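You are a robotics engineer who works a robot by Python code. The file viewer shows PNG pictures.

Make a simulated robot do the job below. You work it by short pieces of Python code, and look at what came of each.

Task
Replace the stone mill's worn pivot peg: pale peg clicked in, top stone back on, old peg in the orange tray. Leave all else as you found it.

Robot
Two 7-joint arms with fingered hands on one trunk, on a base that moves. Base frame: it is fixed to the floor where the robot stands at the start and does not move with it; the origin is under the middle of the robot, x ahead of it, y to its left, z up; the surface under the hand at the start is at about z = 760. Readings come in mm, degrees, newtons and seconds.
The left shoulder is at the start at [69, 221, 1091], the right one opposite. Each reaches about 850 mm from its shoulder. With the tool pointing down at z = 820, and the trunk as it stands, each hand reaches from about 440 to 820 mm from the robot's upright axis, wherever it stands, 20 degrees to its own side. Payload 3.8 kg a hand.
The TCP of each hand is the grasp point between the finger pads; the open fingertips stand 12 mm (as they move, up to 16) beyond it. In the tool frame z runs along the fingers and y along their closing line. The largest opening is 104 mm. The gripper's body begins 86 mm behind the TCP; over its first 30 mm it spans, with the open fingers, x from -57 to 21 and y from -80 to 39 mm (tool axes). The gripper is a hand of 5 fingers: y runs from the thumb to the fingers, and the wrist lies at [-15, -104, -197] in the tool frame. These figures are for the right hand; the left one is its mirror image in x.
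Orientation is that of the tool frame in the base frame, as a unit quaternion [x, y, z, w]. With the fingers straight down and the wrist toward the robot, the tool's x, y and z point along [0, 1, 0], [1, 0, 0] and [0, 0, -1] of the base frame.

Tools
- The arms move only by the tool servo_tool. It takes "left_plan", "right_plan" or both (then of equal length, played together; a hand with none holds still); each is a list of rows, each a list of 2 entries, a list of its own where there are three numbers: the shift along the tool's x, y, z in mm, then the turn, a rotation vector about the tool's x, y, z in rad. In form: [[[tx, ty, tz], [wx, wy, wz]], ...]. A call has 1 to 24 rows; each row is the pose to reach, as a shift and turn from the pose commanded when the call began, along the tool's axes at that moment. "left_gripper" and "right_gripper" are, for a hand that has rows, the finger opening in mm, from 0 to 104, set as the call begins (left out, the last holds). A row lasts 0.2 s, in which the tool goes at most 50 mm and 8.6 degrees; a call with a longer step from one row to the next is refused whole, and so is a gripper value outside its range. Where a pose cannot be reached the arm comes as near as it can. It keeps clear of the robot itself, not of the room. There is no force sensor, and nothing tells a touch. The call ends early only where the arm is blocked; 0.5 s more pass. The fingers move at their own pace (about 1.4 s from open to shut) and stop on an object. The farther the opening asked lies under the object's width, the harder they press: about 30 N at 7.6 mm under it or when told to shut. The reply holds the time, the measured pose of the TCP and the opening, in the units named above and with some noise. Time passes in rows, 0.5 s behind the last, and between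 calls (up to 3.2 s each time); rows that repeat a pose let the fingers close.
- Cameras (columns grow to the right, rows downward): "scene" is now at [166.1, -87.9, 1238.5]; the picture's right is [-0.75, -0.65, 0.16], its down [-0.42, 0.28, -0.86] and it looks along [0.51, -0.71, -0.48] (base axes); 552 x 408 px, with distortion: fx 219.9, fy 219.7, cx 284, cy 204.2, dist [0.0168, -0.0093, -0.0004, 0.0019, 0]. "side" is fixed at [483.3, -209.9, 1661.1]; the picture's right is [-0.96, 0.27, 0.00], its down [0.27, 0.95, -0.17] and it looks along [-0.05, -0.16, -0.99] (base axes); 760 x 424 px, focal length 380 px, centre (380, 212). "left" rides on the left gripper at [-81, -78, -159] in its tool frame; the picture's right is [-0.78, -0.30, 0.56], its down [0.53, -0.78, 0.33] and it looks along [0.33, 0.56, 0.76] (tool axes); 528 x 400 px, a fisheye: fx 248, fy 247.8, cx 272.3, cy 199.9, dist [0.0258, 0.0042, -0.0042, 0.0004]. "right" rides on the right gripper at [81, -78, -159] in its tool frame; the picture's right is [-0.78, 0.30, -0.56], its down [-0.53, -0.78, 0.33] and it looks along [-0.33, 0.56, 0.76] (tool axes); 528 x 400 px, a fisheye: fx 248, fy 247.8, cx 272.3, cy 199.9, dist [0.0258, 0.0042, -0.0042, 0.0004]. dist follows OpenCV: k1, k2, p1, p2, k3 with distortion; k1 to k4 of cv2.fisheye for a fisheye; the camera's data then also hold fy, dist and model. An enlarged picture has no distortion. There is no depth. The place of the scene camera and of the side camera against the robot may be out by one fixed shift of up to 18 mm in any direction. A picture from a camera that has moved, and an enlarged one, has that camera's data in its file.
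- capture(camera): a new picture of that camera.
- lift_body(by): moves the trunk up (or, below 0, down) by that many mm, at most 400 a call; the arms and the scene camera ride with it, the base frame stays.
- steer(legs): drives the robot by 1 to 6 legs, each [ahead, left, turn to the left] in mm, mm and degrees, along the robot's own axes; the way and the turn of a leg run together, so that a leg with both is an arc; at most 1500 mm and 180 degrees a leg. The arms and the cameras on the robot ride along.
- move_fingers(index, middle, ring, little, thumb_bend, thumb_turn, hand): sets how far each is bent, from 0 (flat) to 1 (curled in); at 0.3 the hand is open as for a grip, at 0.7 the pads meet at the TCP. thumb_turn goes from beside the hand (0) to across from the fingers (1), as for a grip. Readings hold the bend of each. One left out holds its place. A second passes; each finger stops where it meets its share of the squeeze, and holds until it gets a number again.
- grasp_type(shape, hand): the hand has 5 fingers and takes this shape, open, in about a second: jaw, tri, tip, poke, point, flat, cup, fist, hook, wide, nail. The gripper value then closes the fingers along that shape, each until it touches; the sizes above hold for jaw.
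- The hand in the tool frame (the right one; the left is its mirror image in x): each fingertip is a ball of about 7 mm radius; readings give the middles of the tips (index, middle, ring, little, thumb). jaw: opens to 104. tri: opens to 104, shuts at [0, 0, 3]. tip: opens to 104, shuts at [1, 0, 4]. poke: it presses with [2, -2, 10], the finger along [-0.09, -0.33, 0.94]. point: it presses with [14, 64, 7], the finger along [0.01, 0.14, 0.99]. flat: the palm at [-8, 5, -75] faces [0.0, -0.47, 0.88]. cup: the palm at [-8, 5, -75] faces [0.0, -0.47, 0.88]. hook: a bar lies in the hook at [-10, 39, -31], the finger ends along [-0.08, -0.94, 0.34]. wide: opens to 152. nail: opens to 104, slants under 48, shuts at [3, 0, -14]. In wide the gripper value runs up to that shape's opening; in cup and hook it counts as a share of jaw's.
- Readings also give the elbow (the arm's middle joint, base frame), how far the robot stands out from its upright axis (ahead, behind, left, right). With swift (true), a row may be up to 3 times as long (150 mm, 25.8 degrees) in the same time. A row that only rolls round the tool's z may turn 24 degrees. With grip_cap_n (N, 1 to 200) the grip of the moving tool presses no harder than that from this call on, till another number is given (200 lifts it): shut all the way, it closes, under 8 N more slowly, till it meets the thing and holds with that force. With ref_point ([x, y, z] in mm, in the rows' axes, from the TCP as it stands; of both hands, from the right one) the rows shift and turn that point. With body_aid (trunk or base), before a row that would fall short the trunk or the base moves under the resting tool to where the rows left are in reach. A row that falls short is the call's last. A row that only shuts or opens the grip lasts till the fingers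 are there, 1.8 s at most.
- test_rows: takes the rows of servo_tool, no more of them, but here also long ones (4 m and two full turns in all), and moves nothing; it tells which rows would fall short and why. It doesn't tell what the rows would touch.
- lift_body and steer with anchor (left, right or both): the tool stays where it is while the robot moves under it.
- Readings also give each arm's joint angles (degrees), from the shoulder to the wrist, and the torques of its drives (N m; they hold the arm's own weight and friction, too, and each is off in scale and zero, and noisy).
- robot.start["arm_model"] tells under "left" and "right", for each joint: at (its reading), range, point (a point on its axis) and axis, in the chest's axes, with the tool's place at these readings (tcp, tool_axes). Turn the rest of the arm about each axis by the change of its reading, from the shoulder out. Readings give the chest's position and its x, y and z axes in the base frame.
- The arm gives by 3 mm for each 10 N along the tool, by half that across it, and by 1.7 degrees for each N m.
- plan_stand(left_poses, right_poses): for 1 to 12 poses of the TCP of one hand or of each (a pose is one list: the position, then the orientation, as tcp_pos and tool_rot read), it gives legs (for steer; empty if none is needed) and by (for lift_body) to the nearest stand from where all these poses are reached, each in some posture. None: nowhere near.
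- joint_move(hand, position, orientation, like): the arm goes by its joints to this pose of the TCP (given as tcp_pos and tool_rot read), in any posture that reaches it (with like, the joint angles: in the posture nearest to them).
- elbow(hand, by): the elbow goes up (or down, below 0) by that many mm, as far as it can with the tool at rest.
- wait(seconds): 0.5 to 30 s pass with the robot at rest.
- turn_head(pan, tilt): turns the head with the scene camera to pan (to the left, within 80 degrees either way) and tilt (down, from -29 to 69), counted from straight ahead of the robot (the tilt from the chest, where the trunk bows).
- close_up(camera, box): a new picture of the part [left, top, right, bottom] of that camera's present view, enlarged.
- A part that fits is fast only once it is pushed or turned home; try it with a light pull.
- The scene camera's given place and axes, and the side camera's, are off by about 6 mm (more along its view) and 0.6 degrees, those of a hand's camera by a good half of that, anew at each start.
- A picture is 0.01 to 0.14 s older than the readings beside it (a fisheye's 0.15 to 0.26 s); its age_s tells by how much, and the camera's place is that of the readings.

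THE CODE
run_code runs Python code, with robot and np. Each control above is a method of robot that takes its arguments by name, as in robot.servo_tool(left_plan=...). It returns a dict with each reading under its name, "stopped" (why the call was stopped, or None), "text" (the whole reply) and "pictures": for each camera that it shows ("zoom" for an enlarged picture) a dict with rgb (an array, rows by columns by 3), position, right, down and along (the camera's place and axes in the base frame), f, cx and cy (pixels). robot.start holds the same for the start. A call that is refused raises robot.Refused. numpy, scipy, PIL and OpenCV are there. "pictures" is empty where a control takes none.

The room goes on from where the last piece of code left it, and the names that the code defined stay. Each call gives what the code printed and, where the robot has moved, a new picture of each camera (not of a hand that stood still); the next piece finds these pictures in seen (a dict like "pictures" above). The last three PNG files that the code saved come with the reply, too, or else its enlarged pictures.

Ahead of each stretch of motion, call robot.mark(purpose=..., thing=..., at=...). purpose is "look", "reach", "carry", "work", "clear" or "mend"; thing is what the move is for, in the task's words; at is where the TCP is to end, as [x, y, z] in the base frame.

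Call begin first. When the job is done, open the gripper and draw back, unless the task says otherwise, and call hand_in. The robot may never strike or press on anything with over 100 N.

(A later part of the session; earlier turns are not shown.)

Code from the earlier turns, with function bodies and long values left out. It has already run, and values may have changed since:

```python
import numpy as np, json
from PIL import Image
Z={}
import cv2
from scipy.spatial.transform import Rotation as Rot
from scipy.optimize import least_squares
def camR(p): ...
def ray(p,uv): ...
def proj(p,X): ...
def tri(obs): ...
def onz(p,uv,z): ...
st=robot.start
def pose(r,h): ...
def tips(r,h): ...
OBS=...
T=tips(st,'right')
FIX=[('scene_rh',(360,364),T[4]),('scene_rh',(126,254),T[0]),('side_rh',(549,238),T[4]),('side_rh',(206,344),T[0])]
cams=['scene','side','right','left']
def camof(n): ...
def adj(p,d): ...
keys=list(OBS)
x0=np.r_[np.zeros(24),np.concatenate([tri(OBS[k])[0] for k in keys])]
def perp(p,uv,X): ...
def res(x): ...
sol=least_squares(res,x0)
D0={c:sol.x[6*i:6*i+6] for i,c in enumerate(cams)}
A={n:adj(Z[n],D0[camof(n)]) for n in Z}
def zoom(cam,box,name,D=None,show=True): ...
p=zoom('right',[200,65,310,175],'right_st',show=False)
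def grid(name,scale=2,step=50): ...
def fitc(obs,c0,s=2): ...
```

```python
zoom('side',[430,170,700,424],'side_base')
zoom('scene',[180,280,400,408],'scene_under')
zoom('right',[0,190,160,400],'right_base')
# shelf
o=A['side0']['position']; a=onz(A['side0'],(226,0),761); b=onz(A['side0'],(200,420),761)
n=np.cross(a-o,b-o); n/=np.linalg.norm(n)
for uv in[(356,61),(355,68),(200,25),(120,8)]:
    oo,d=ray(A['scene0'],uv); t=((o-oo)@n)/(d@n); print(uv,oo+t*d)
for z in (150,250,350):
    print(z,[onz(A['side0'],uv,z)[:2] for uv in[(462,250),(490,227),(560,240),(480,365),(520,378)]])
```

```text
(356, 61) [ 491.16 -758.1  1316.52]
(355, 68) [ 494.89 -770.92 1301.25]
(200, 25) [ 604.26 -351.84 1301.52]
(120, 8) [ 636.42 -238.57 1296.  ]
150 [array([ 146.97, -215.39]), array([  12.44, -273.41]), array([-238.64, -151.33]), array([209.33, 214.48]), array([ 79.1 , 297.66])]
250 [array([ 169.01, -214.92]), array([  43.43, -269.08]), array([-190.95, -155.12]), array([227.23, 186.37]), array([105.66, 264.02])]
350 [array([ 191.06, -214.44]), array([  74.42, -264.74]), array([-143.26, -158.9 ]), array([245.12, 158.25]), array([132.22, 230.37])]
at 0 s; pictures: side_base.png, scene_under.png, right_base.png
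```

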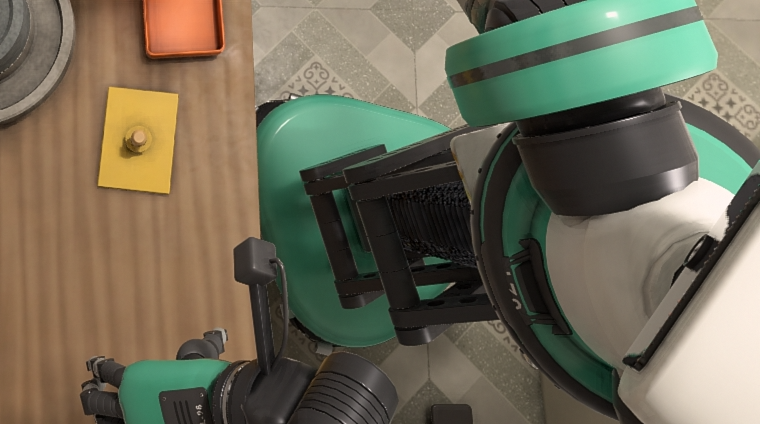

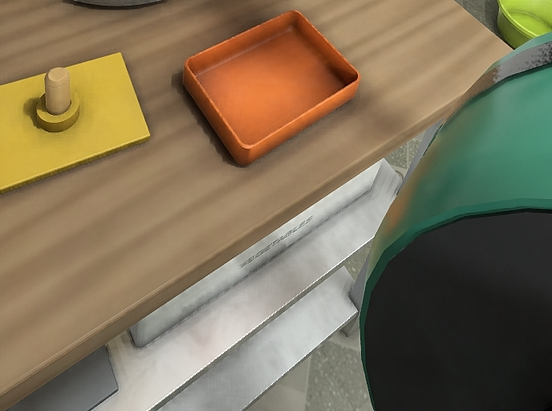

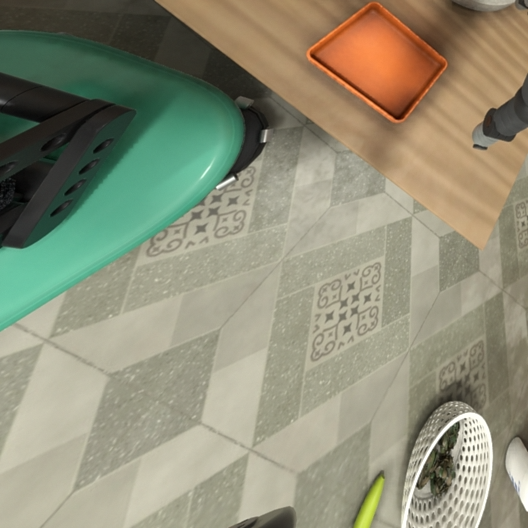

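```python
AM=st['arm_model']
def fk(h,q):
    m=AM[h]; R=np.eye(3); t=np.zeros(3); pts=[]
    for i in range(7):
        a=np.array(m['axis'][i]); a/=np.linalg.norm(a); p=np.array(m['point'][i])
        pts.append(R@p+t)
        Ri=Rot.from_rotvec(a*np.radians(q[i]-m['at'][i])).as_matrix()
        t=t+R@(p-Ri@p); R=R@Ri
    return R@np.array(m['tcp'])+t,R@np.array(m['tool_axes']).T,pts
def Rz(a): return Rot.from_euler('z',a,degrees=True).as_matrix()
def Rx(a): return Rot.from_euler('x',a,degrees=True).as_matrix()
def Ry(a): return Rot.from_euler('y',a,degrees=True).as_matrix()
C0p=np.array(st['chest position']); C0R=np.array(st['chest axes']).T
def chest(stand):
    x,y,hd=stand; return np.array([x,y,0])+Rz(hd)@(C0p+[3.2,2.9,0]),Rz(hd)@C0R
def ik(h,P,R,ch,q0):
    cp,cR=ch; Pl=cR.T@(P-cp); Rl=cR.T@R
    rg=np.array(AM[h]['range'])
    def r(q):
        p,Rq,_=fk(h,q)
        return np.r_[p-Pl,200*Rot.from_matrix(Rq@Rl.T).as_rotvec(),0.01*(q-q0)]
    s=least_squares(r,np.clip(q0,rg[:,0]+1,rg[:,1]-1),bounds=(rg[:,0],rg[:,1]))
    p,Rq,pts=fk(h,s.x)
    return s.x,np.linalg.norm(s.fun[:6]),cp+cR@pts[3],cp+cR@pts[5]
# squeeze pose: hd = heading of the pair, tilt = wrist outward, fwd = fingers forward
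def sqR(h,hd,tilt,fwd):
    s=1 if h=='left' else -1
    R=np.array([[-s,0,0],[0,s,0],[0,0,-1.]]).T   # x,y(outward),z(down)
    return Rz(hd)@Ry(-fwd)@Rx(-s*tilt)@R
def sq(h,c,hd,tilt,fwd,rad=87,tip=(11,59,3)):
    s=1 if h=='left' else -1
    R=sqR(h,hd,tilt,fwd); T=np.array(c)+Rz(hd)@[0,s*rad,0]
    return T-R@np.array([s*tip[0],tip[1],tip[2]]),R
print(np.linalg.det(sqR('left',0,40,30)),sqR('left',0,40,30).T,sqR('right',0,40,30).T)
def tb(d,t,z=0): return np.array([0.967*d+0.256*t,-0.256*d+0.967*t,z])
M=np.array([628.5,-454.2,0])
qs={h:np.array(st[h+'_joint angles']) for h in('left','right')}
for stand in[(0,0,-28),(-35,-140,-25),(-45,-180,-20)]:
  ch=chest(stand); print('stand',stand)
  for fwd in(30,45):
    for h in('left','right'):
        q=np.array([30,30,-30 if h=='left' else 30,70,0,-30,0.])
        for nm,c,hd in[('mill',M+[0,0,866],-38),('set',tb(680,40,795),-18)]:
            P,R=sq(h,c,hd,42,fwd); q,e,el,w=ik(h,P,R,ch,q)
            print(fwd,h,nm,np.round(q),round(e,1),np.round(el),np.round(w))
```

```text
1.0 [[-0.87  0.   -0.5 ]
 [ 0.32  0.77 -0.56]
 [ 0.38 -0.64 -0.66]] [[ 0.87  0.    0.5 ]
 [ 0.32 -0.77 -0.56]
 [ 0.38  0.64 -0.66]]
stand (0, 0, -28)
30 left mill [ 88. -18. -11.  23.   7. -70. 100.] 0.0 [ 368.  -49. 1056.] [ 585. -294. 1088.]
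30 left set [ 38.   2.   6. 101.   2. -97.  93.] 0.0 [311. 100. 844.] [ 573.    0. 1017.]
30 right mill [ 69. -21.  23.  67. -28. -87.  87.] 0.0 [ 222. -263.  965.] [ 463. -451. 1088.]
30 right set [ 55. -23. -23.  64.  -6. -83. 110.] 0.0 [ 197. -212.  919.] [ 511. -189. 1017.]
45 left mill [ 63. -20.  -6.  59.  -8. -68.  95.] 0.0 [324. -38. 946.] [ 544. -262. 1046.]
45 left set [ 27.  -9.  12. 111.  -4. -79.  83.] 0.0 [239.  80. 820.] [522.  17. 975.]
45 right mill [ 54. -23.  16.  84. -24. -74.  85.] 0.0 [ 190. -229.  909.] [ 421. -418. 1046.]
45 right set [ 40. -23. -25.  79. -17. -69. 107.] 0.0 [ 148. -185.  871.] [ 461. -173.  975.]
stand (-35, -140, -25)
30 left mill [ 69. -10.  -3.  61.   4. -89.  86.] 0.0 [ 334. -124.  959.] [ 585. -294. 1088.]
30 left set [ 40.   6.  22.  97.   8. -98.  75.] 0.0 [288.   1. 851.] [ 572.    0. 1017.]
30 right mill [ 60. -23.   2.  74. -24. -92. 105.] 0.0 [ 185. -360.  935.] [ 463. -451. 1088.]
30 right set [ 85. -23. -73.  38.  41. -69. 144.] 0.1 [ 222. -347. 1024.] [ 511. -189. 1017.]
45 left mill [ 53. -13.  -1.  80.   1. -78.  81.] 0.0 [ 288. -116.  898.] [ 544. -262. 1046.]
45 left set [ 29.  -1.  26. 108.  12. -82.  69.] 0.0 [232.  -7. 822.] [522.  17. 975.]
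45 right mill [ 46. -23.  -5.  88. -28. -79. 106.] 0.0 [ 145. -337.  887.] [ 421. -419. 1046.]
45 right set [ 58. -23. -50.  58.  -7. -69. 139.] 0.0 [ 176. -331.  926.] [ 461. -173.  975.]
stand (-45, -180, -20)
30 left mill [ 70. -11.  -5.  58.   7. -88.  83.] 0.0 [ 323. -137.  966.] [ 585. -294. 1088.]
30 left set [ 44.   8.  19.  90.  11. -96.  73.] 0.0 [281.  -9. 863.] [ 572.    0. 1017.]
30 right mill [ 57. -23.   2.  79. -27. -94. 108.] 0.0 [ 186. -377.  925.] [ 463. -451. 1088.]
30 right set [ 90. -23. -83.  34.  51. -67. 149.] 0.3 [ 233. -364. 1041.] [ 511. -189. 1017.]
45 left mill [ 54. -13.  -2.  78.   5. -78.  78.] 0.0 [ 278. -129.  903.] [ 544. -262. 1046.]
45 left set [ 33.   2.  24. 101.  15. -82.  67.] 0.0 [229. -18. 830.] [522.  17. 975.]
45 right mill [ 44. -23.  -6.  91. -32. -81. 109.] 0.0 [ 143. -358.  880.] [ 421. -419. 1046.]
45 right set [ 61. -23. -51.  55.  -8. -71. 144.] 0.0 [ 189. -354.  935.] [ 461. -173.  975.]
at 0 s; pictures: none, as the robot has not moved
```

```python
def ikm(h,P,R,ch,q0):
    cp,cR=ch; Pl=cR.T@(P-cp); Rl=cR.T@R
    rg=np.array(AM[h]['range']); mid=rg.mean(1); hw=(rg[:,1]-rg[:,0])/2
    def r(q):
        p,Rq,_=fk(h,q)
        mg=np.minimum(q-rg[:,0],rg[:,1]-q)
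        return np.r_[p-Pl,200*Rot.from_matrix(Rq@Rl.T).as_rotvec(),0.002*(q-q0),0.02*np.maximum(0,30-mg)]
    s=least_squares(r,np.clip(q0,rg[:,0]+1,rg[:,1]-1),bounds=(rg[:,0],rg[:,1]),max_nfev=60)
    p,Rq,pts=fk(h,s.x)
    return s.x,np.linalg.norm(s.fun[:6]),cp+cR@pts[3],cp+cR@pts[5],np.minimum(s.x-rg[:,0],rg[:,1]-s.x).min()
import time
t0=time.time()
for stand in[(0,0,-25),(-10,-70,-25),(-5,-70,-18),(-20,-120,-18)]:
  ch=chest(stand); print('stand',stand)
  for tilt,tip in[(52,(11,80,-6))]:
    for h in('left','right'):
        q=np.array([50,10,-50 if h=='left' else 50,70,0,-70,90.])
        for nm,c,hd in[('mill',M+[0,0,866],-36),('up',M+[0,0,920],-36),('set',tb(660,30,795),-12)]:
            P,R=sq(h,c,hd,tilt,40,tip=tip); q,e,el,w,mg=ikm(h,P,R,ch,q)
            print(tilt,h,nm,np.round(q),round(e,1),np.round(el),np.round(w),round(mg))
print(time.time()-t0)
def p7(P,R): return [float(x) for x in np.r_[P,Rot.from_matrix(R).as_quat()]]
L=[p7(*sq('left',c,hd,52,40,tip=(11,80,-6))) for c,hd in[(M+[0,0,866],-36),(M+[0,0,920],-36),(tb(660,30,795),-12)]]
Rr=[p7(*sq('right',c,hd,52,40,tip=(11,80,-6))) for c,hd in[(M+[0,0,866],-36),(M+[0,0,920],-36),(tb(660,30,795),-12)]]
print(robot.plan_stand(left_poses=L,right_poses=Rr)['text'])
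```

```text
stand (0, 0, -25)
52 left mill [ 84.   1. -57.  51.  49. -59. 115.] 0.0 [ 407.   34. 1017.] [ 562. -253. 1065.] 24
52 left up [ 94.   3. -67.  51.  61. -60. 119.] 0.0 [ 419.   39. 1063.] [ 562. -253. 1119.] 26
52 left set [ 46.  51. -41. 114.  36. -67. 145.] 0.0 [368. 313. 941.] [503.  17. 994.] 27
52 right mill [ 54.   6.  -4.  85.  14. -84. 101.] 0.0 [ 155. -347.  895.] [ 416. -453. 1065.] 29
52 right up [ 61.  16. -13.  85.  25. -87. 110.] 0.0 [ 153. -393.  930.] [ 416. -453. 1119.] 28
52 right set [ 54.   7. -44.  88.  26. -72. 119.] 0.0 [ 158. -330.  888.] [ 452. -226.  994.] 30
stand (-10, -70, -25)
52 left mill [ 69.   6. -37.  69.  37. -71. 108.] 0.0 [390.   6. 955.] [ 562. -253. 1065.] 29
52 left up [ 76.   7. -38.  69.  40. -76. 110.] 0.0 [403.   2. 984.] [ 562. -253. 1119.] 30
52 left set [ 21.  32.  -3. 117.  31. -78. 115.] 0.0 [277. 209. 851.] [503.  17. 994.] 27
52 right mill [ 52.   6. -14.  90.  13. -85. 112.] 0.0 [ 142. -410.  888.] [ 416. -453. 1065.] 29
52 right up [ 60.  10. -18.  90.  19. -90. 117.] 0.0 [ 155. -437.  919.] [ 416. -453. 1119.] 25
52 right set [ 62.   4. -57.  83.  27. -69. 132.] 0.0 [ 178. -392.  917.] [ 452. -226.  994.] 27
stand (-5, -70, -18)
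52 left mill [ 81.   3. -56.  59.  51. -62. 112.] 0.0 [ 394.   24. 1002.] [ 562. -253. 1065.] 26
52 left up [ 89.   4. -61.  59.  58. -64. 114.] 0.0 [ 406.   26. 1041.] [ 562. -253. 1119.] 27
52 left set [ 54.  56. -50. 112.  44. -60. 140.] 0.0 [331. 297. 969.] [503.  17. 994.] 32
52 right mill [ 46.  10.  -5.  99.  12. -89. 110.] 0.0 [ 157. -402.  869.] [ 416. -453. 1065.] 26
52 right up [ 54.  20. -13.  99.  22. -93. 119.] 0.0 [ 164. -453.  907.] [ 416. -453. 1119.] 22
52 right set [ 51.   7. -44.  92.  19. -75. 127.] 0.0 [ 182. -375.  878.] [ 452. -226.  994.] 30
stand (-20, -120, -18)
52 left mill [ 72.   6. -43.  67.  44. -69. 105.] 0.0 [373.  -2. 967.] [ 562. -253. 1065.] 29
52 left up [ 79.   7. -44.  67.  48. -73. 107.] 0.0 [386.  -2. 998.] [ 562. -253. 1119.] 30
52 left set [ 30.  43. -16. 111.  42. -69. 118.] 0.0 [268. 226. 895.] [503.  17. 994.] 33
52 right mill [ 47.   7. -11.  99.   8. -90. 116.] 0.0 [ 151. -437.  870.] [ 416. -453. 1065.] 25
52 right up [ 55.  12. -16.  99.  15. -95. 121.] 0.0 [ 169. -470.  902.] [ 416. -453. 1119.] 20
52 right set [ 60.   4. -56.  85.  22. -72. 138.] 0.0 [ 200. -420.  910.] [ 452. -226.  994.] 27
4.708750486373901
legs: [[0.0, -75.0, 0.0], [0.0, 0.0, -30.0]]
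by: 0.0
at 0 s; pictures: scene, side
```

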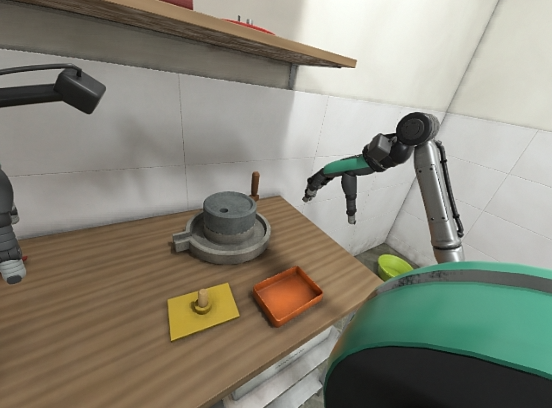

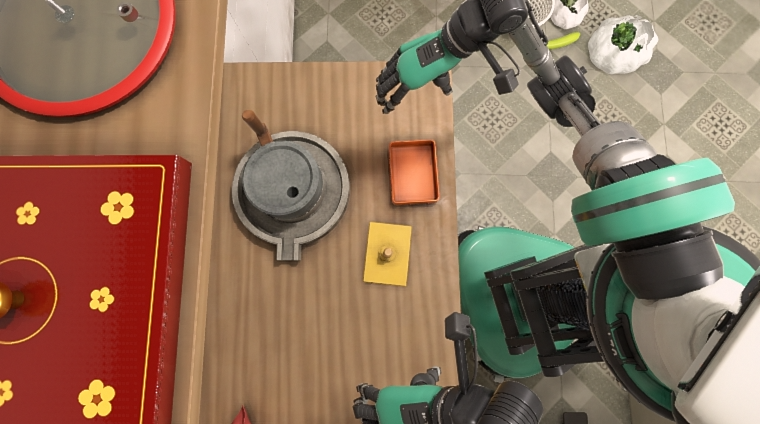

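```python
p,R=pose(st,'right')
for nm,a,b in[('mcp',(207,110),(308,212)),('pipdisc',(159,196),(262,303)),('dipdisc',(137,235),(231,340)),('tip',(126,254),(206,344)),('nail',(114,250),(185,346))]:
    X,e=tri([(A['scene_rh'],a),(A['side_rh'],b)]); print(nm,R.T@(X-p),e)
zoom('scene',[298,165,335,208],'scene_fing')
zoom('right',[265,145,365,235],'right_fing')
# peg sizes
def wid(n,a,b,X):
    o,d1=ray(A[n],a);o,d2=ray(A[n],b); return np.linalg.norm(d1-d2)*np.linalg.norm(X-o)
PT=np.array([451.89,-250.14,822.9])
print('peg dia',np.linalg.norm(onz(A['side_peg'],(346,198),817)-onz(A['side_peg'],(394,198),817)),wid('scene_peg',(238,190),(320,190),PT-[0,0,15]))
print('top dia',np.linalg.norm(onz(A['side_peg'],(355,195),823)-onz(A['side_peg'],(385,195),823)))
print('collar',fitc({'side_peg':[(327,203),(410,203),(369,161),(368,245)],'scene_peg':[(211,248),(351,218),(272,293)],'right_peg':[(191,285),(364,310),(295,353)]},[452,-250,783,18],s=1))
```

```text
mcp [ 11.26  31.11 -79.59] [0.9, 0.9]
pipdisc [ 14.04  43.1  -35.53] [0.0, 0.0]
dipdisc [ 12.27  51.29 -11.93] [0.8, 0.8]
tip [ 5.7  57.77  2.71] [0.1, 0.1]
nail [ 4.43 64.7   4.05] [0.5, 0.5]
peg dia 19.871342598058085 20.467352475173193
top dia 12.33348842664628
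collar (array([ 451.94, -250.  ,  783.31,   17.89]), np.float64(0.44472725313118744))
at 0 s; pictures: scene_fing.png, right_fing.png
```

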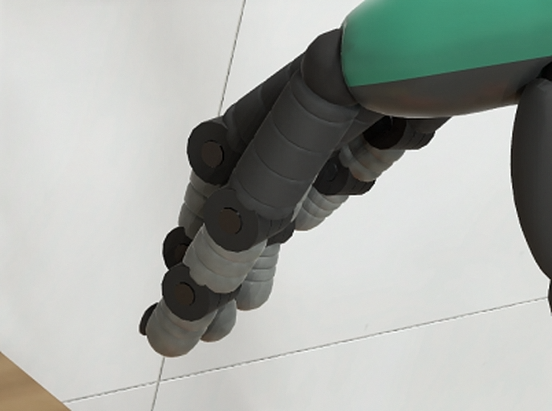

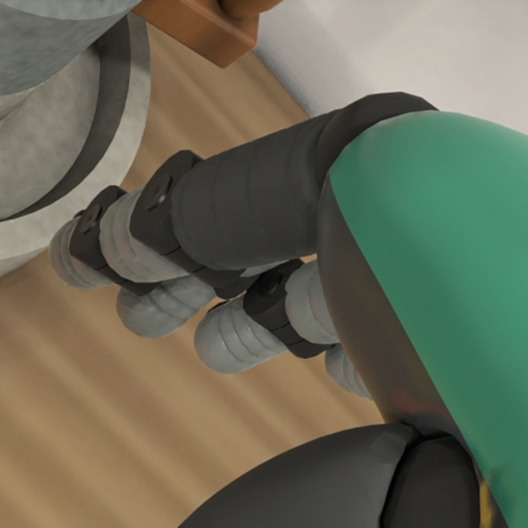

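```python
LAST=[st]
def show(r,hands=('left','right')):
    LAST[0]=r
    print('t',r['time_s'],'stopped',r['stopped'])
    for h in hands:
        print(h,r[h+'_tcp_pos'],r[h+'_tool_rot'],'gap',r[h+'_finger_gap'],'q',r[h+'_joint angles'],'\n   tq',r[h+'_joint torques'],'bend',r[h+'_bend'],'\n   tips',r[h+'_fingertips'])
robot.mark(purpose='reach',thing='top stone',at=[590,-480,900])
r=robot.steer(legs=[[8,-70,-25]]); print(r['text'])
r=robot.turn_head(pan=-2,tilt=26); show(r)
```

```text
time_s: 1.8
left_tcp_pos: [424.5, -315.9, 1036.1]
left_tool_rot: [0.845, 0.536, 0.0, 0.0]
left_finger_gap: 103.8
left_shape: jaw
left_bend: [0.3, 0.3, 0.3, 0.3, 0.3, 0.97]
left_fingertips: [[-5.6, 57.3, 2.9], [10.6, 59.3, 4.7], [28.2, 59.8, -0.6], [42.5, 57.0, -18.7], [0.0, -59.5, 1.4]]
left_joint angles: [92.4, 10.8, -56.9, 103.8, 46.0, -115.2, 68.8]
left_joint torques: [14.61, -1.25, 5.62, 0.65, -0.68, 0.52, 0.06]
left_elbow: [426.0, 3.9, 1056.9]
right_tcp_pos: [85.8, -656.6, 1006.5]
right_tool_rot: [0.845, 0.535, 0.0, 0.0]
right_finger_gap: 103.7
right_shape: jaw
right_bend: [0.3, 0.3, 0.3, 0.3, 0.3, 0.97]
right_fingertips: [[6.1, 58.0, 3.7], [-10.7, 58.5, 3.2], [-28.5, 59.4, -0.2], [-43.1, 56.4, -19.4], [-0.4, -59.4, 2.8]]
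right_joint angles: [-4.6, 52.9, 67.7, 123.2, 76.2, -108.0, -1.8]
right_joint torques: [2.61, 13.01, 4.82, 1.47, -0.31, 0.74, 0.07]
right_elbow: [-174.5, -508.0, 941.2]
trunk travel left (down, up): [-175.0, 281.0]
robot x, y, heading: [-6.4, -69.7, -25.4]
stands out: [571.0, 357.0, 359.0, 556.0]
chest position: [20.9, -80.3, 1098.6]
chest axes: [[0.8847, -0.4182, -0.2062], [0.4272, 0.9042, -0.0008], [0.1868, -0.0874, 0.9785]]
head pan, tilt: [-49.7, 21.6]
t 3.4 stopped None
left [424.1, -316.3, 1036.1] [0.845, 0.536, 0.0, 0.0] gap 103.8 q [92.4, 10.8, -56.9, 103.8, 46.0, -115.2, 68.8] 
   tq [14.32, -1.07, 5.39, 0.58, -0.71, 0.36, 0.04] bend [0.3, 0.3, 0.3, 0.3, 0.3, 0.97] 
   tips [[-5.6, 57.3, 2.9], [10.6, 59.3, 4.7], [28.2, 59.8, -0.6], [42.5, 57.0, -18.7], [0.0, -59.5, 1.4]]
right [84.6, -657.1, 1005.5] [0.845, 0.535, 0.0, 0.0] gap 103.7 q [-4.6, 52.9, 67.7, 123.2, 76.2, -108.0, -1.9] 
   tq [2.88, 12.48, 4.9, 1.38, -0.21, 0.76, 0.07] bend [0.3, 0.3, 0.3, 0.3, 0.3, 0.97] 
   tips [[6.1, 58.0, 3.7], [-10.7, 58.5, 3.2], [-28.5, 59.4, -0.2], [-43.1, 56.4, -19.4], [-0.4, -59.4, 2.8]]
at 3 s; pictures: scene, right, left, side
```

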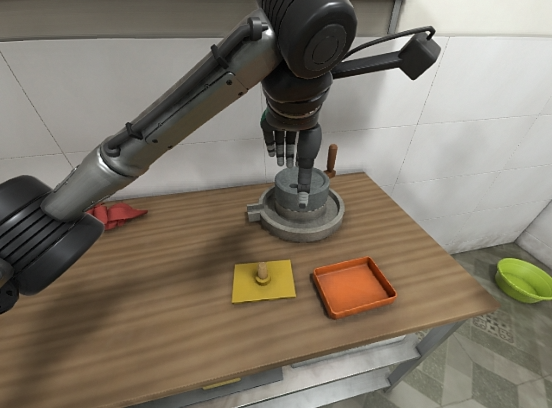

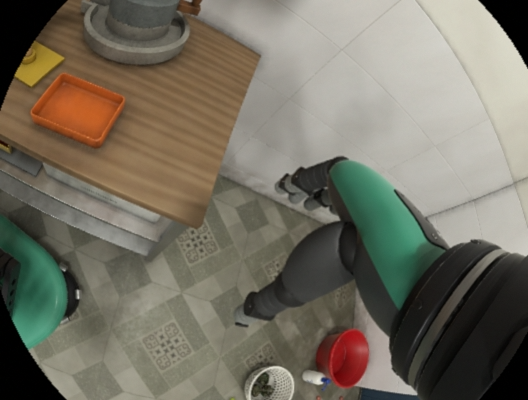

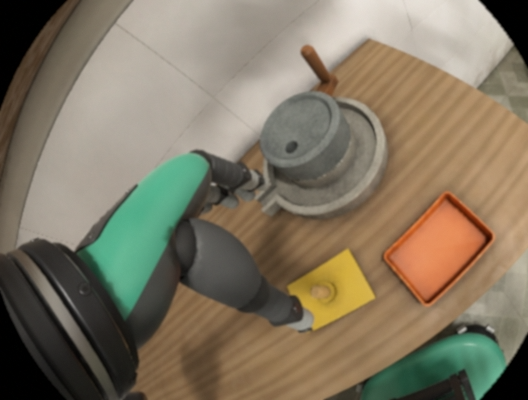

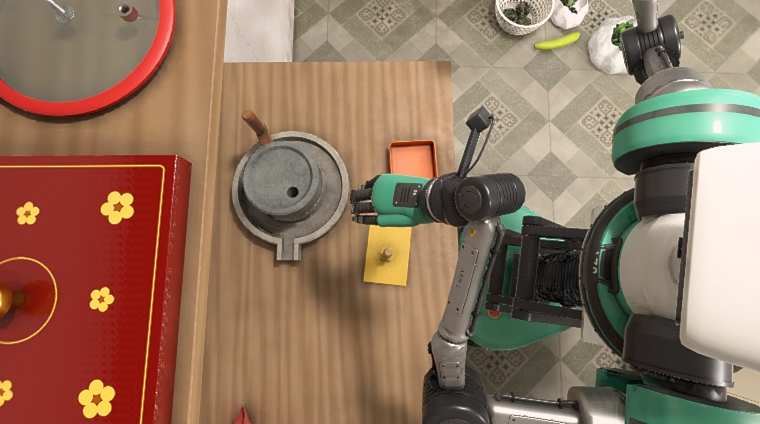

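```python
SEEN1=dict(seen)
BEND=dict(index=.195,middle=.18,ring=.19,little=.26,thumb_bend=0.1,thumb_turn=0.2)
for h in('left','right'):
    r=robot.move_fingers(hand=h,**BEND)
show(r)
def chest_r(r):
    R=np.array(r['chest axes']).T; u,s,vt=np.linalg.svd(R); return np.array(r['chest position']),u@vt
def sqfit(h,tp,c,hd,tilt,fwd,rad=87):
    # pose with the four tips on a circle of radius rad round c (mean tip height c[2]), row centred on the squeeze axis
    s=1 if h=='left' else -1
    R=sqR(h,hd,tilt,fwd); w=np.array(tp)[:4]@(Rz(hd).T@R).T
    off=np.array([-w[:,0].mean()+2,0,-w[:,2].mean()])
    need=np.sqrt(rad**2-(w[:,0]+off[0])**2)-s*w[:,1]
    off[1]=s*need.mean()
    return np.array(c)+Rz(hd)@off,R,need.mean()-need,w+off
for h in('left','right'):
    P,R,gap,w=sqfit(h,r[h+'_fingertips'],M+[0,0,864],-36,52,35)
    print(h,P,gap,'\n',w,'thumb',Rz(-36).T@(P+R@r[h+'_fingertips'][4]-M))
```

```text
t 5.9 stopped None
left [424.1, -316.4, 1036.1] [0.845, 0.536, 0.0, 0.0] gap 149.1 q [92.4, 10.8, -56.9, 103.8, 46.0, -115.2, 68.8] 
   tq [15.06, -1.06, 5.36, 0.84, -0.76, 0.33, -0.01] bend [0.2, 0.18, 0.19, 0.27, 0.14, 0.26] 
   tips [[-7.8, 71.2, -3.0], [11.6, 79.8, -1.0], [29.3, 74.4, -7.0], [43.9, 58.9, -19.7], [-97.1, -56.0, -55.8]]
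right [84.6, -657.1, 1005.5] [0.845, 0.535, 0.0, 0.0] gap 138.6 q [-4.6, 52.9, 67.7, 123.2, 76.2, -108.0, -1.8] 
   tq [2.94, 12.76, 5.01, 1.45, -0.23, 0.78, 0.06] bend [0.2, 0.18, 0.19, 0.28, 0.04, 0.64] 
   tips [[8.6, 71.2, -2.3], [-11.4, 80.1, -0.7], [-29.7, 75.0, -5.9], [-44.3, 58.9, -20.3], [54.1, -74.1, -17.8]]
left [ 639.49 -419.26  917.05] [-2.14 -1.13 -0.84  4.12] 
 [[ 25.87  80.92  13.08]
 [ 14.57  84.64  -4.61]
 [ -4.49  86.04  -8.25]
 [-27.94  86.51  -0.22]] thumb [  22.88   44.22 1037.03]
right [ 598.43 -475.31  917.36] [-2.47 -1.13 -1.31  4.9 ] 
 [[ 26.49 -80.4   13.49]
 [ 14.7  -84.62  -4.54]
 [ -4.43 -85.58  -9.12]
 [-28.76 -87.01   0.16]] thumb [  -7.38   -3.16 1005.19]
at 6 s; pictures: scene, right, left, side
```

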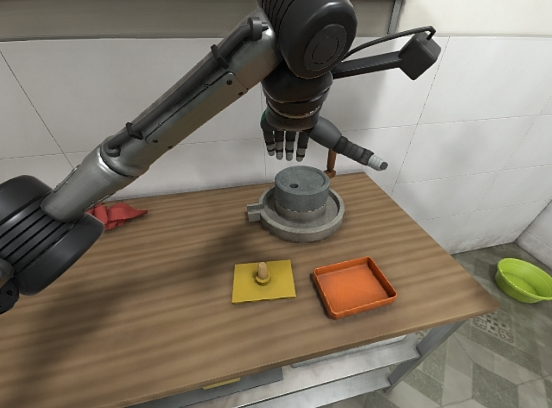

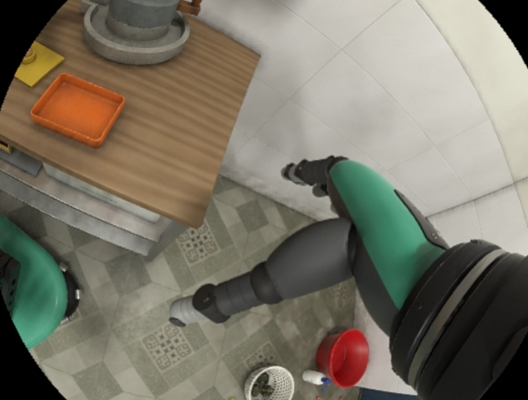

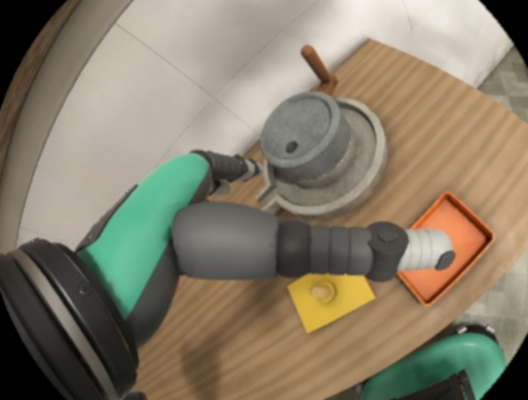

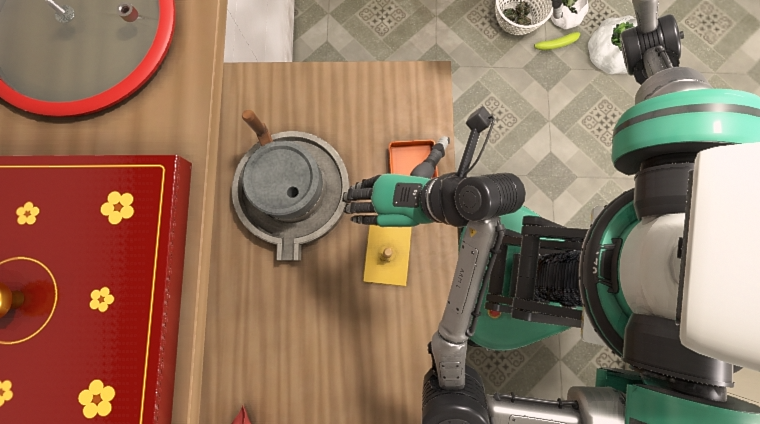

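```python
from scipy.spatial.transform import Slerp
from scipy.interpolate import CubicSpline,PchipInterpolator
CMD={h:pose(LAST[0],h) for h in('left','right')}
def rows(h,poses):
    P0,R0=CMD[h]
    return [[[float(x) for x in R0.T@(P-P0)],[float(x) for x in Rot.from_matrix(R0.T@R).as_rotvec()]] for P,R in poses]
def steps(h,poses):
    pr=CMD[h]; d=[];a=[]
    for P,R in poses:
        d.append(np.linalg.norm(P-pr[0])); a.append(np.degrees(Rot.from_matrix(pr[1].T@R).magnitude())); pr=(P,R)
    return round(max(d),1),round(max(a),1)
def ease(n,a=0.2,b=0.3):
    t=(np.arange(2000)+.5)/2000; v=np.minimum(1,np.minimum(t/a if a else 1,(1-t)/b if b else 1)); s=np.cumsum(v); s/=s[-1]
    return np.interp((np.arange(n)+1)/n,np.r_[0,t+.00025],np.r_[0,s])
def bez(ctrl,u):
    c=np.array(ctrl,float)
    while len(c)>1: c=c[:-1]*(1-u)+c[1:]*u
    return c[0]
def path(start,end,via,n,ref=(0,0,0),rot=(0,1),a=0.2,b=0.3):
    ref=np.array(ref,float); c=[start[0]+start[1]@ref]+[np.array(v,float) for v in via]+[end[0]+end[1]@ref]
    us=np.linspace(0,1,300); pts=np.array([bez(c,u) for u in us]); L=np.r_[0,np.cumsum(np.linalg.norm(np.diff(pts,axis=0),axis=1))]
    sl=Slerp([0,1],Rot.from_matrix([start[1],end[1]])); out=[]
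    for s in ease(n,a,b):
        u=np.interp(s*L[-1],L,us) if L[-1]>1e-6 else s
        R=sl(np.clip((s-rot[0])/(rot[1]-rot[0]),0,1)).as_matrix(); out.append((bez(c,u)-R@ref,R))
    return out
def test(**pl):
    for h in pl: print(h,'max step',steps(h,pl[h]))
    t=robot.test_rows(**{h+'_plan':rows(h,pl[h]) for h in pl}); print(t['text']); return t
def go(pl,**kw):
    r=robot.servo_tool(**{h+'_plan':rows(h,pl[h]) for h in pl},**kw)
    for h in pl: CMD[h]=pl[h][-1]
    show(r,tuple(pl))
    for h in pl:
        P,R=pose(r,h); print('   ',h,'off cmd',P-CMD[h][0],'rot',np.degrees(Rot.from_matrix(R@CMD[h][1].T).as_rotvec()))
    return r
TP={h:np.array(LAST[0][h+'_fingertips']) for h in('left','right')}
def sqp(h,c,hd,out=0,tilt=48,fwd=35,toe=4.5,rad=87):
    s=1 if h=='left' else -1
    Rl=Rz(s*toe)@sqR(h,0,tilt,fwd); w=TP[h][:4]@Rl.T
    off=np.array([-w[:,0].mean()+3,0,-w[:,2].mean()])
    need=np.sqrt(rad**2-(w[:,0]+off[0])**2)-s*w[:,1]
    off[1]=s*(need.mean()+out); sqp.info=(need.mean()-need,w+off)
    return np.array(c,float)+Rz(hd)@off,Rz(hd)@Rl
HD=-36; ZG=864
pl={}
for h in('left','right'):
    s=1 if h=='left' else -1
    end=sqp(h,M+[0,0,ZG],HD,out=14); print(h,end[0],*sqp.info)
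    via=[M+Rz(HD)@[-40,150,0]+[0,0,1010]] if h=='left' else [M+Rz(HD)@[-130,-150,0]+[0,0,990]]
    pl[h]=path(CMD[h],end,via,22,ref=TP[h][1],rot=(0,0.95),a=.15,b=.25)
test(**pl)
ch=chest_r(LAST[0])
for h in pl:
    q=np.array(LAST[0][h+'_joint angles'])
    for i,(P,R) in enumerate(pl[h]):
        q,e,el,w,mg=ikm(h,P,R,ch,q)
        if i%3==0: print(h,i,np.round(q),round(e,1),'wrist',np.round(w),'tip',np.round(Rz(HD).T@(P+R@TP[h][1]-M)),'thumb',np.round(Rz(HD).T@(P+R@[97*(1 if h=='right' else -1),-56,-56]-M)),'cam',np.round(Rz(HD).T@(P+R@[81*(1 if h=='right' else -1),-78,-159]-M)))
```

```text
left [ 651.1  -415.66  914.1 ] [ 0.34  0.71 -1.24  0.19] [[ 27.2   96.98  12.88]
 [ 15.44 100.33  -4.58]
 [ -3.67  99.68  -8.16]
 [-26.97  96.91  -0.14]]
right [ 598.61 -487.42  914.42] [ 0.09  0.72 -1.66  0.86] [[  27.87  -96.5    13.27]
 [  15.56 -100.32   -4.5 ]
 [  -3.58  -99.26   -9.04]
 [ -27.85  -97.28    0.28]]
left max step (np.float64(17.6), np.float64(5.2))
right max step (np.float64(35.1), np.float64(6.1))
every row is in reach
left fingertips at the last pose, as now bent (base frame): [[707.0, -391.0, 878.0], [700.0, -382.0, 861.0], [684.0, -372.0, 857.0], [663.0, -359.0, 865.0], [682.0, -430.0, 1035.0]]
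right fingertips at the last pose, as now bent (base frame): [[592.0, -549.0, 878.0], [581.0, -545.0, 861.0], [567.0, -533.0, 857.0], [548.0, -517.0, 866.0], [626.0, -464.0, 1002.0]]
left 0 [ 109.   18.  -74.  103.   64. -101.   79.] 0.0 wrist [ 339. -258. 1233.] tip [-168.   19. 1037.] thumb [-280. -113. 1093.] cam [-305. -101. 1196.]
left 3 [125.  23. -92.  99.  78. -83.  89.] 0.0 wrist [ 381. -254. 1231.] tip [-142.   45. 1029.] thumb [-234.  -93. 1105.] cam [-261.  -70. 1206.]
left 6 [121.  24. -92.  92.  78. -79.  95.] 0.0 wrist [ 437. -251. 1221.] tip [-105.   76. 1013.] thumb [-170.  -60. 1115.] cam [-201.  -25. 1210.]
left 9 [116.  24. -91.  83.  78. -74. 102.] 0.0 wrist [ 490. -251. 1200.] tip [-68. 100. 988.] thumb [-106.  -25. 1114.] cam [-145.   21. 1202.]
left 12 [111.  22. -91.  74.  77. -68. 110.] 0.0 wrist [ 533. -255. 1168.] tip [-34. 113. 952.] thumb [ -49.    8. 1100.] cam [ -97.   61. 1179.]
left 15 [106.  18. -90.  65.  77. -61. 120.] 0.0 wrist [ 563. -265. 1127.] tip [ -6. 112. 909.] thumb [  -3.   36. 1075.] cam [ -61.   93. 1143.]
left 18 [101.  14. -89.  58.  76. -56. 128.] 0.0 wrist [ 577. -275. 1090.] tip [ 11. 104. 872.] thumb [  24.   55. 1047.] cam [ -42.  112. 1108.]
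left 21 [100.  13. -90.  56.  76. -55. 127.] 0.0 wrist [ 578. -281. 1077.] tip [ 15. 100. 859.] thumb [  29.   51. 1035.] cam [ -37.  108. 1095.]
right 0 [-38.  57.  86. 124.  88. -90.   2.] 0.0 wrist [ -13. -623. 1203.] tip [-239. -476. 1006.] thumb [-391. -393. 1062.] cam [-410. -414. 1165.]
right 3 [-37.  63.  81. 130.  85. -87.  28.] 0.0 wrist [  43. -582. 1199.] tip [-218. -417. 1002.] thumb [-351. -317. 1076.] cam [-371. -348. 1175.]
right 6 [-36.  78.  72. 133.  81. -81.  65.] 0.0 wrist [ 121. -532. 1192.] tip [-185. -338.  992.] thumb [-287. -224. 1091.] cam [-313. -268. 1185.]
right 9 [-36.  98.  63. 129.  78. -73.  99.] 0.0 wrist [ 203. -491. 1180.] tip [-147. -263.  975.] thumb [-215. -149. 1101.] cam [-250. -202. 1186.]
right 12 [-37. 119.  55. 118.  78. -61. 129.] 0.0 wrist [ 287. -461. 1159.] tip [-103. -194.  950.] thumb [-137.  -93. 1098.] cam [-182. -152. 1175.]
right 15 [-46. 136.  56. 102.  78. -53. 150.] 0.0 wrist [ 369. -449. 1128.] tip [ -49. -138.  913.] thumb [ -55.  -62. 1079.] cam [-112. -122. 1147.]
right 18 [-55. 146.  57.  86.  80. -48. 161.] 0.0 wrist [ 430. -455. 1092.] tip [  -1. -107.  874.] thumb [  12.  -58. 1050.] cam [ -54. -115. 1110.]
right 21 [-64. 147.  66.  80.  76. -51. 158.] 0.0 wrist [ 448. -460. 1078.] tip [  16. -100.  859.] thumb [  29.  -51. 1035.] cam [ -38. -108. 1096.]
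at 6 s; pictures: scene, side
```

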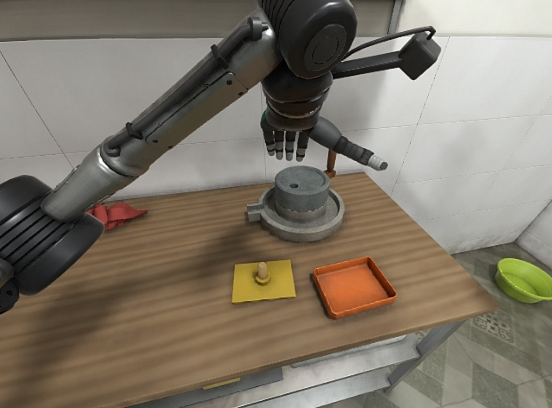

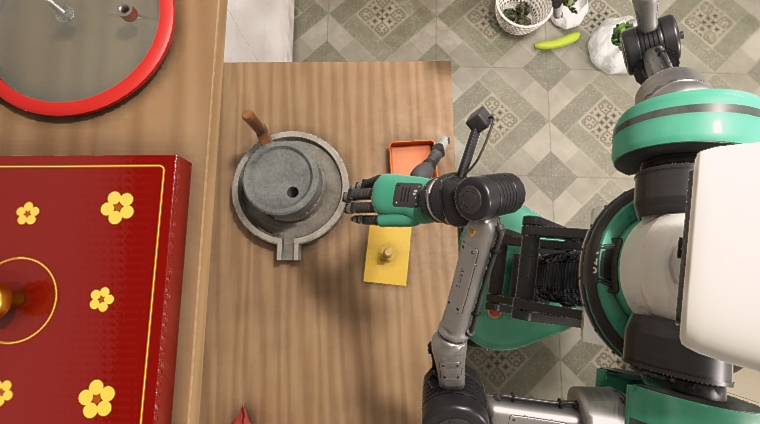

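```python
pl={}
for h in('left','right'):
    end=sqp(h,M+[0,0,ZG],HD,out=14)
    via=[M+Rz(HD)@[-40,150,0]+[0,0,1010]] if h=='left' else [M+Rz(HD)@[-130,-150,0]+[0,0,990]]
    pl[h]=path(CMD[h],end,via,19,ref=TP[h][1],rot=(0,0.97),a=.15,b=.25)
    print(steps(h,pl[h]))
robot.mark(purpose='reach',thing='top stone',at=[float(x) for x in pl['right'][-1][0]])
r=go(pl)
print(r['chest position'],r['left_elbow'],r['right_elbow'])
zoom('scene',[230,130,370,250],'scene_a')
zoom('side',[215,95,375,275],'side_a')
```

```text
(np.float64(20.3), np.float64(5.8))
(np.float64(40.5), np.float64(6.9))
t 10.3 stopped None
left [652.6, -415.7, 914.7] [0.355, 0.806, -0.446, 0.16] gap 153.2 q [81.7, 6.6, -51.3, 56.4, 44.1, -70.2, 117.6] 
   tq [18.5, -1.24, 3.74, 4.47, -0.33, 0.79, -0.05] bend [0.2, 0.18, 0.19, 0.26, 0.0, 0.21] 
   tips [[-7.7, 72.6, -3.1], [11.6, 79.8, -1.0], [29.3, 74.4, -7.0], [43.7, 59.0, -20.9], [-99.5, -55.9, -62.2]]
right [597.1, -488.6, 916.3] [0.86, -0.185, 0.391, -0.271] gap 151.8 q [-63.3, 146.6, 66.2, 80.3, 76.6, -51.0, 157.2] 
   tq [16.06, 1.62, 7.44, -2.74, -0.89, 0.47, 0.01] bend [0.19, 0.18, 0.19, 0.25, 0.13, 0.19] 
   tips [[7.9, 73.0, -3.9], [-11.4, 80.1, -0.7], [-29.7, 75.0, -5.9], [-44.0, 59.6, -20.8], [98.3, -55.4, -61.2]]
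    left off cmd [ 1.5  -0.04  0.6 ] rot [ 0.19 -0.19  0.03]
    right off cmd [-1.51 -1.18  1.88] rot [0.14 0.01 0.31]
[20.8, -81.4, 1098.5] [409.6, -6.3, 1005.8] [131.7, -527.6, 1144.1]
at 10 s; pictures: scene, right, left, side, scene_a.png, side_a.png
```

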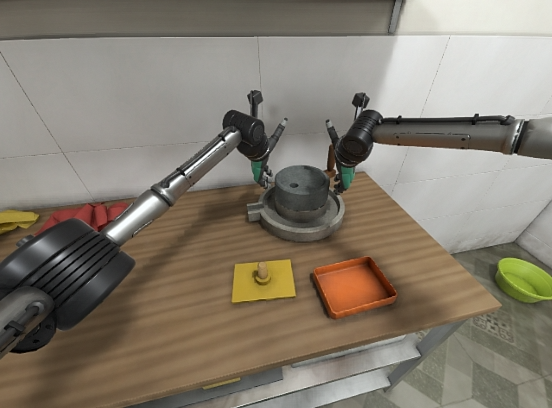

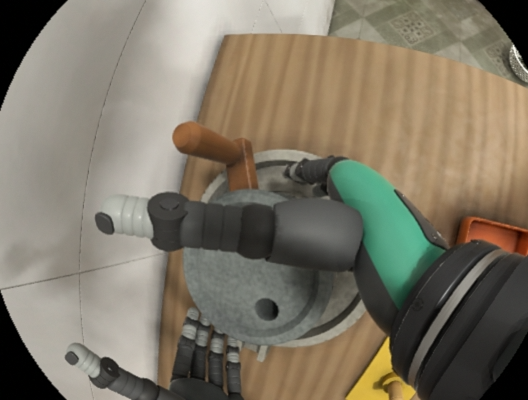

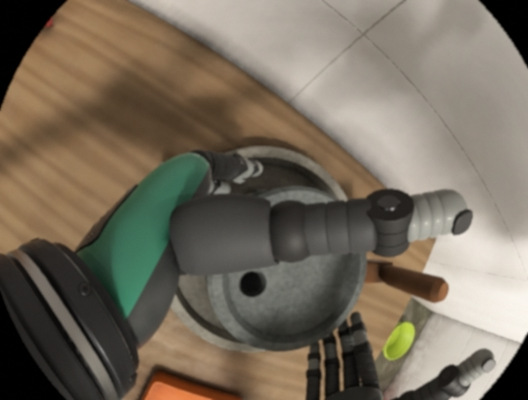

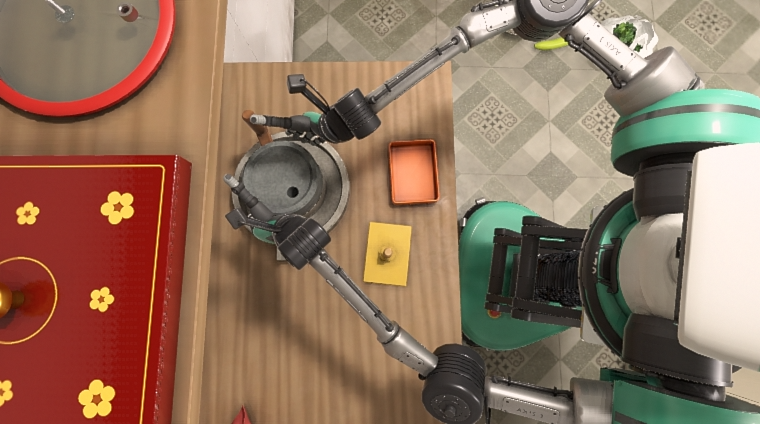

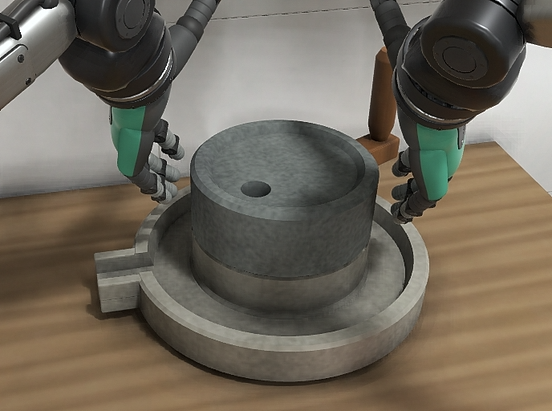

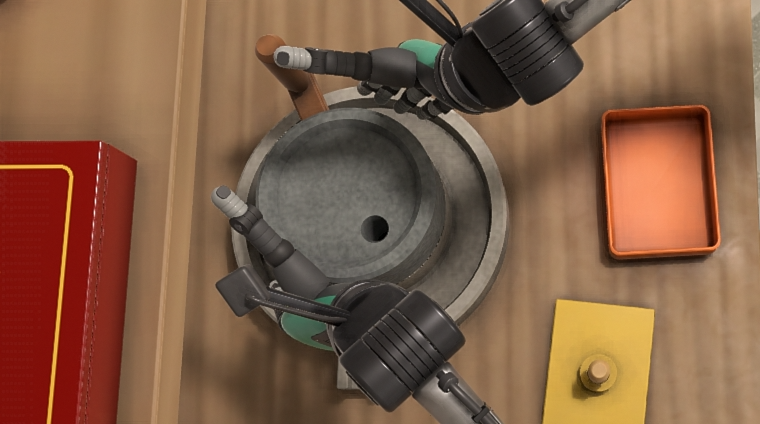

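```python
TP={h:np.array(LAST[0][h+'_fingertips']) for h in('left','right')}
SET=tb(660,30,0)
def carry_poses(c0,hd0,c1,hd1,zs,out):
    return {h:[sqp(h,c,hd,out=out) for c,hd in zs] for h in('left','right')}
seq=[(M+[0,0,ZG],HD),(M+[0,0,ZG+60],HD)]+[(M+(SET-M)*u+[0,0,ZG+60],HD+24*u) for u in np.linspace(.1,1,10)]+[(SET+[0,0,ZG-72],HD+24)]
t=test(**{h:[sqp(h,c,hd,out=-8) for c,hd in seq] for h in('left','right')})
ch=chest_r(LAST[0])
for h in('left','right'):
  for q in ([np.array(LAST[0][h+'_joint angles'])]+([np.array([52,6,-14,90,13,-85,112.])] if h=='right' else [])):
    for i,(c,hd) in enumerate(seq):
        q,e,el,w,mg=ikm(h,*sqp(h,c,hd,out=-8),ch,q)
        if i in(0,1,4,8,11,12): print(h,i,np.round(q),round(e,1),np.round(el),round(mg))
```

```text
left max step (np.float64(132.0), np.float64(2.4))
right max step (np.float64(132.0), np.float64(2.4))
right hand would fall short: row 1, 2, 3, 4, 5, 6, 7, 8, 9, 10, 11, 12, 13 (row 1: joint 1, 2 at its end (1 is at the shoulder); short by 17.0 mm and 0.0 degrees; the last pose is in reach with the trunk moved by 50.0 mm; with body_aid the robot looks for a place from which the rows are in reach)
left fingertips at the last pose, as now bent (base frame): [[688.0, -71.0, 806.0], [677.0, -66.0, 789.0], [658.0, -64.0, 785.0], [634.0, -60.0, 794.0], [680.0, -113.0, 968.0]]
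right fingertips at the last pose, as now bent (base frame): [[656.0, -220.0, 806.0], [644.0, -219.0, 790.0], [626.0, -214.0, 785.0], [602.0, -208.0, 794.0], [666.0, -178.0, 968.0]]
left 0 [ 86.   6. -60.  55.  50. -67. 122.] 0.0 [ 411.  -13. 1022.] 29
left 1 [ 93.   7. -62.  54.  56. -71. 123.] 0.0 [ 417.  -15. 1059.] 30
left 4 [ 87.  25. -61.  80.  54. -78. 135.] 0.0 [ 437.   77. 1035.] 37
left 8 [ 78.  44. -52. 101.  54. -84. 142.] 0.0 [ 423.  181. 1016.] 30
left 11 [ 67.  57. -40. 112.  55. -86. 144.] 0.0 [ 392.  248. 1008.] 28
left 12 [ 44.  53. -34. 110.  40. -74. 142.] 0.0 [355. 251. 942.] 30
right 0 [-66. 147.  70.  81.  73. -52. 160.] 10.4 [ 136. -530. 1135.] 0
right 1 [-66. 147.  80.  79.  74. -61. 154.] 5.8 [ 136. -529. 1140.] 0
right 4 [-66. 147.  80.  90.  71. -57. 158.] 29.0 [ 136. -529. 1140.] 0
right 8 [-66. 147.  80. 100.  69. -48. 161.] 77.6 [ 136. -529. 1140.] 0
right 11 [-66. 147.  79. 106.  67. -41. 161.] 125.8 [ 136. -529. 1139.] 0
right 12 [-66. 147.  65. 107.  58. -32. 169.] 152.8 [ 136. -531. 1132.] 0
right 0 [ 63.   8. -24.  78.  15. -87. 124.] 0.0 [ 169. -427.  928.] 28
right 1 [ 71.  11. -28.  77.  21. -92. 126.] 0.0 [ 182. -446.  964.] 23
right 4 [ 83.  18. -55.  81.  43. -85. 142.] 0.0 [ 181. -478. 1015.] 30
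right 8 [ 84.   7. -58.  78.  42. -85. 142.] 0.0 [ 214. -428. 1017.] 30
right 11 [ 94.  -0. -71.  71.  52. -77. 146.] 0.0 [ 237. -394. 1059.] 23
right 12 [ 78.  -1. -72.  70.  38. -68. 145.] 0.0 [ 219. -384.  979.] 22
at 10 s; pictures: scene, side
```

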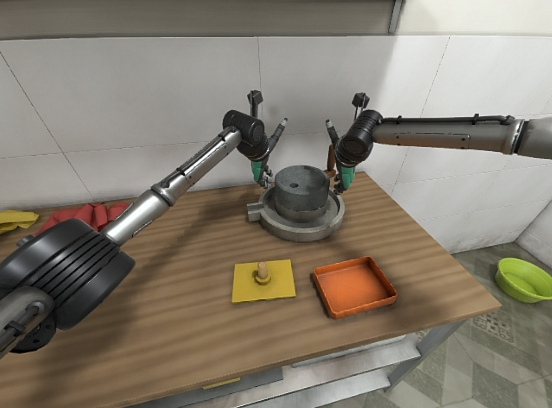

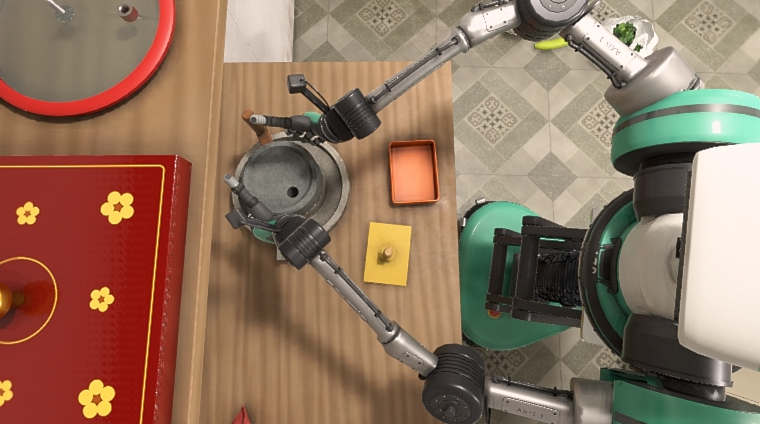

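```python
def ikd(h,P,R,ch,q0):
    cp,cR=ch; Pl=cR.T@(P-cp); Rl=cR.T@R; rg=np.array(AM[h]['range'])
    def r(q):
        p,Rq,_=fk(h,q); mg=np.minimum(q-rg[:,0],rg[:,1]-q)
        return np.r_[p-Pl,200*Rot.from_matrix(Rq@Rl.T).as_rotvec(),0.02*(q-q0),0.01*np.maximum(0,15-mg)]
    s=least_squares(r,np.clip(q0,rg[:,0]+.1,rg[:,1]-.1),bounds=(rg[:,0],rg[:,1]),max_nfev=60)
    return s.x,np.linalg.norm(s.fun[:6])
def wfk(h,q,ch):
    p,R,pts=fk(h,q); return ch[0]+ch[1]@p,ch[1]@R,ch[0]+ch[1]@pts[3]
qnow=np.array(LAST[0]['right_joint angles'])
Pg,Rg=CMD['right']
for dA in([-60,-90,70],[-100,-130,80],[-140,-170,90]):
  PA=Pg+Rz(HD)@dA; q=qnow
  for u in np.linspace(0.2,1,5): q,e=ikd('right',Pg+(PA-Pg)*u,Rg,ch,q)
  qA=q
  for dB in ([-30,-50,70],dA):
    PB=Pg+Rz(HD)@dB
    for qb in([63,8,-24,78,15,-87,124],[70,40,-30,95,50,-87,140]):
        qB,e2=ikd('right',PB,Rg,ch,np.array(qb,float))
        dev=0;zmin=1e9;near=1e9;zmax=0
        for u in np.linspace(0,1,21):
            P,R,el=wfk('right',qA+(qB-qA)*u,ch)
            v=PB-PA; tt=np.clip((P-PA)@v/max(v@v,1e-6),0,1); dev=max(dev,np.linalg.norm(P-PA-tt*v))
            zmin=min(zmin,P[2]); zmax=max(zmax,P[2])
        print(dA,dB,np.round(qA),round(e,1),np.round(qB),round(e2,1),'dev',round(dev),'z',round(zmin),round(zmax),round(min(PA[2],PB[2])))
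```

```text
[-60, -90, 70] [-30, -50, 70] [-50. 126.  65. 102.  78. -58. 154.] 0.0 [  63.   16.  -17.   92.   21. -100.  120.] 0.0 dev 425 z 862 1044 984
[-60, -90, 70] [-30, -50, 70] [-50. 126.  65. 102.  78. -58. 154.] 0.0 [ 73.  34. -40.  92.  43. -90. 136.] 0.0 dev 379 z 893 1034 984
[-60, -90, 70] [-60, -90, 70] [-50. 126.  65. 102.  78. -58. 154.] 0.0 [  57.   20.  -12.  102.   24. -104.  119.] 0.0 dev 397 z 886 1038 984
[-60, -90, 70] [-60, -90, 70] [-50. 126.  65. 102.  78. -58. 154.] 0.0 [ 68.  42. -36. 102.  47. -92. 137.] 0.0 dev 345 z 919 1030 984
[-100, -130, 80] [-30, -50, 70] [-46. 114.  65. 112.  77. -62. 152.] 0.0 [  63.   16.  -17.   92.   21. -100.  120.] 0.0 dev 344 z 874 1029 984
[-100, -130, 80] [-30, -50, 70] [-46. 114.  65. 112.  77. -62. 152.] 0.0 [ 73.  34. -40.  92.  43. -90. 136.] 0.0 dev 294 z 901 1019 984
[-100, -130, 80] [-100, -130, 80] [-46. 114.  65. 112.  77. -62. 152.] 0.0 [  51.   24.   -6.  112.   28. -110.  118.] 0.0 dev 293 z 924 1023 994
[-100, -130, 80] [-100, -130, 80] [-46. 114.  65. 112.  77. -62. 152.] 0.0 [ 62.  52. -29. 112.  53. -93. 138.] 0.0 dev 226 z 957 1015 994
[-140, -170, 90] [-30, -50, 70] [-43. 102.  66. 121.  78. -67. 148.] 0.0 [  63.   16.  -17.   92.   21. -100.  120.] 0.0 dev 274 z 882 1021 984
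[-140, -170, 90] [-30, -50, 70] [-43. 102.  66. 121.  78. -67. 148.] 0.0 [ 73.  34. -40.  92.  43. -90. 136.] 0.0 dev 219 z 910 1012 984
[-140, -170, 90] [-140, -170, 90] [-43. 102.  66. 121.  78. -67. 148.] 0.0 [  46.   28.    2.  121.   34. -115.  117.] 0.0 dev 205 z 956 1017 1004
[-140, -170, 90] [-140, -170, 90] [-43. 102.  66. 121.  78. -67. 148.] 0.0 [ 53.  62. -20. 121.  61. -92. 139.] 0.0 dev 123 z 988 1011 1004
at 10 s; pictures: none, as the robot has not moved
```

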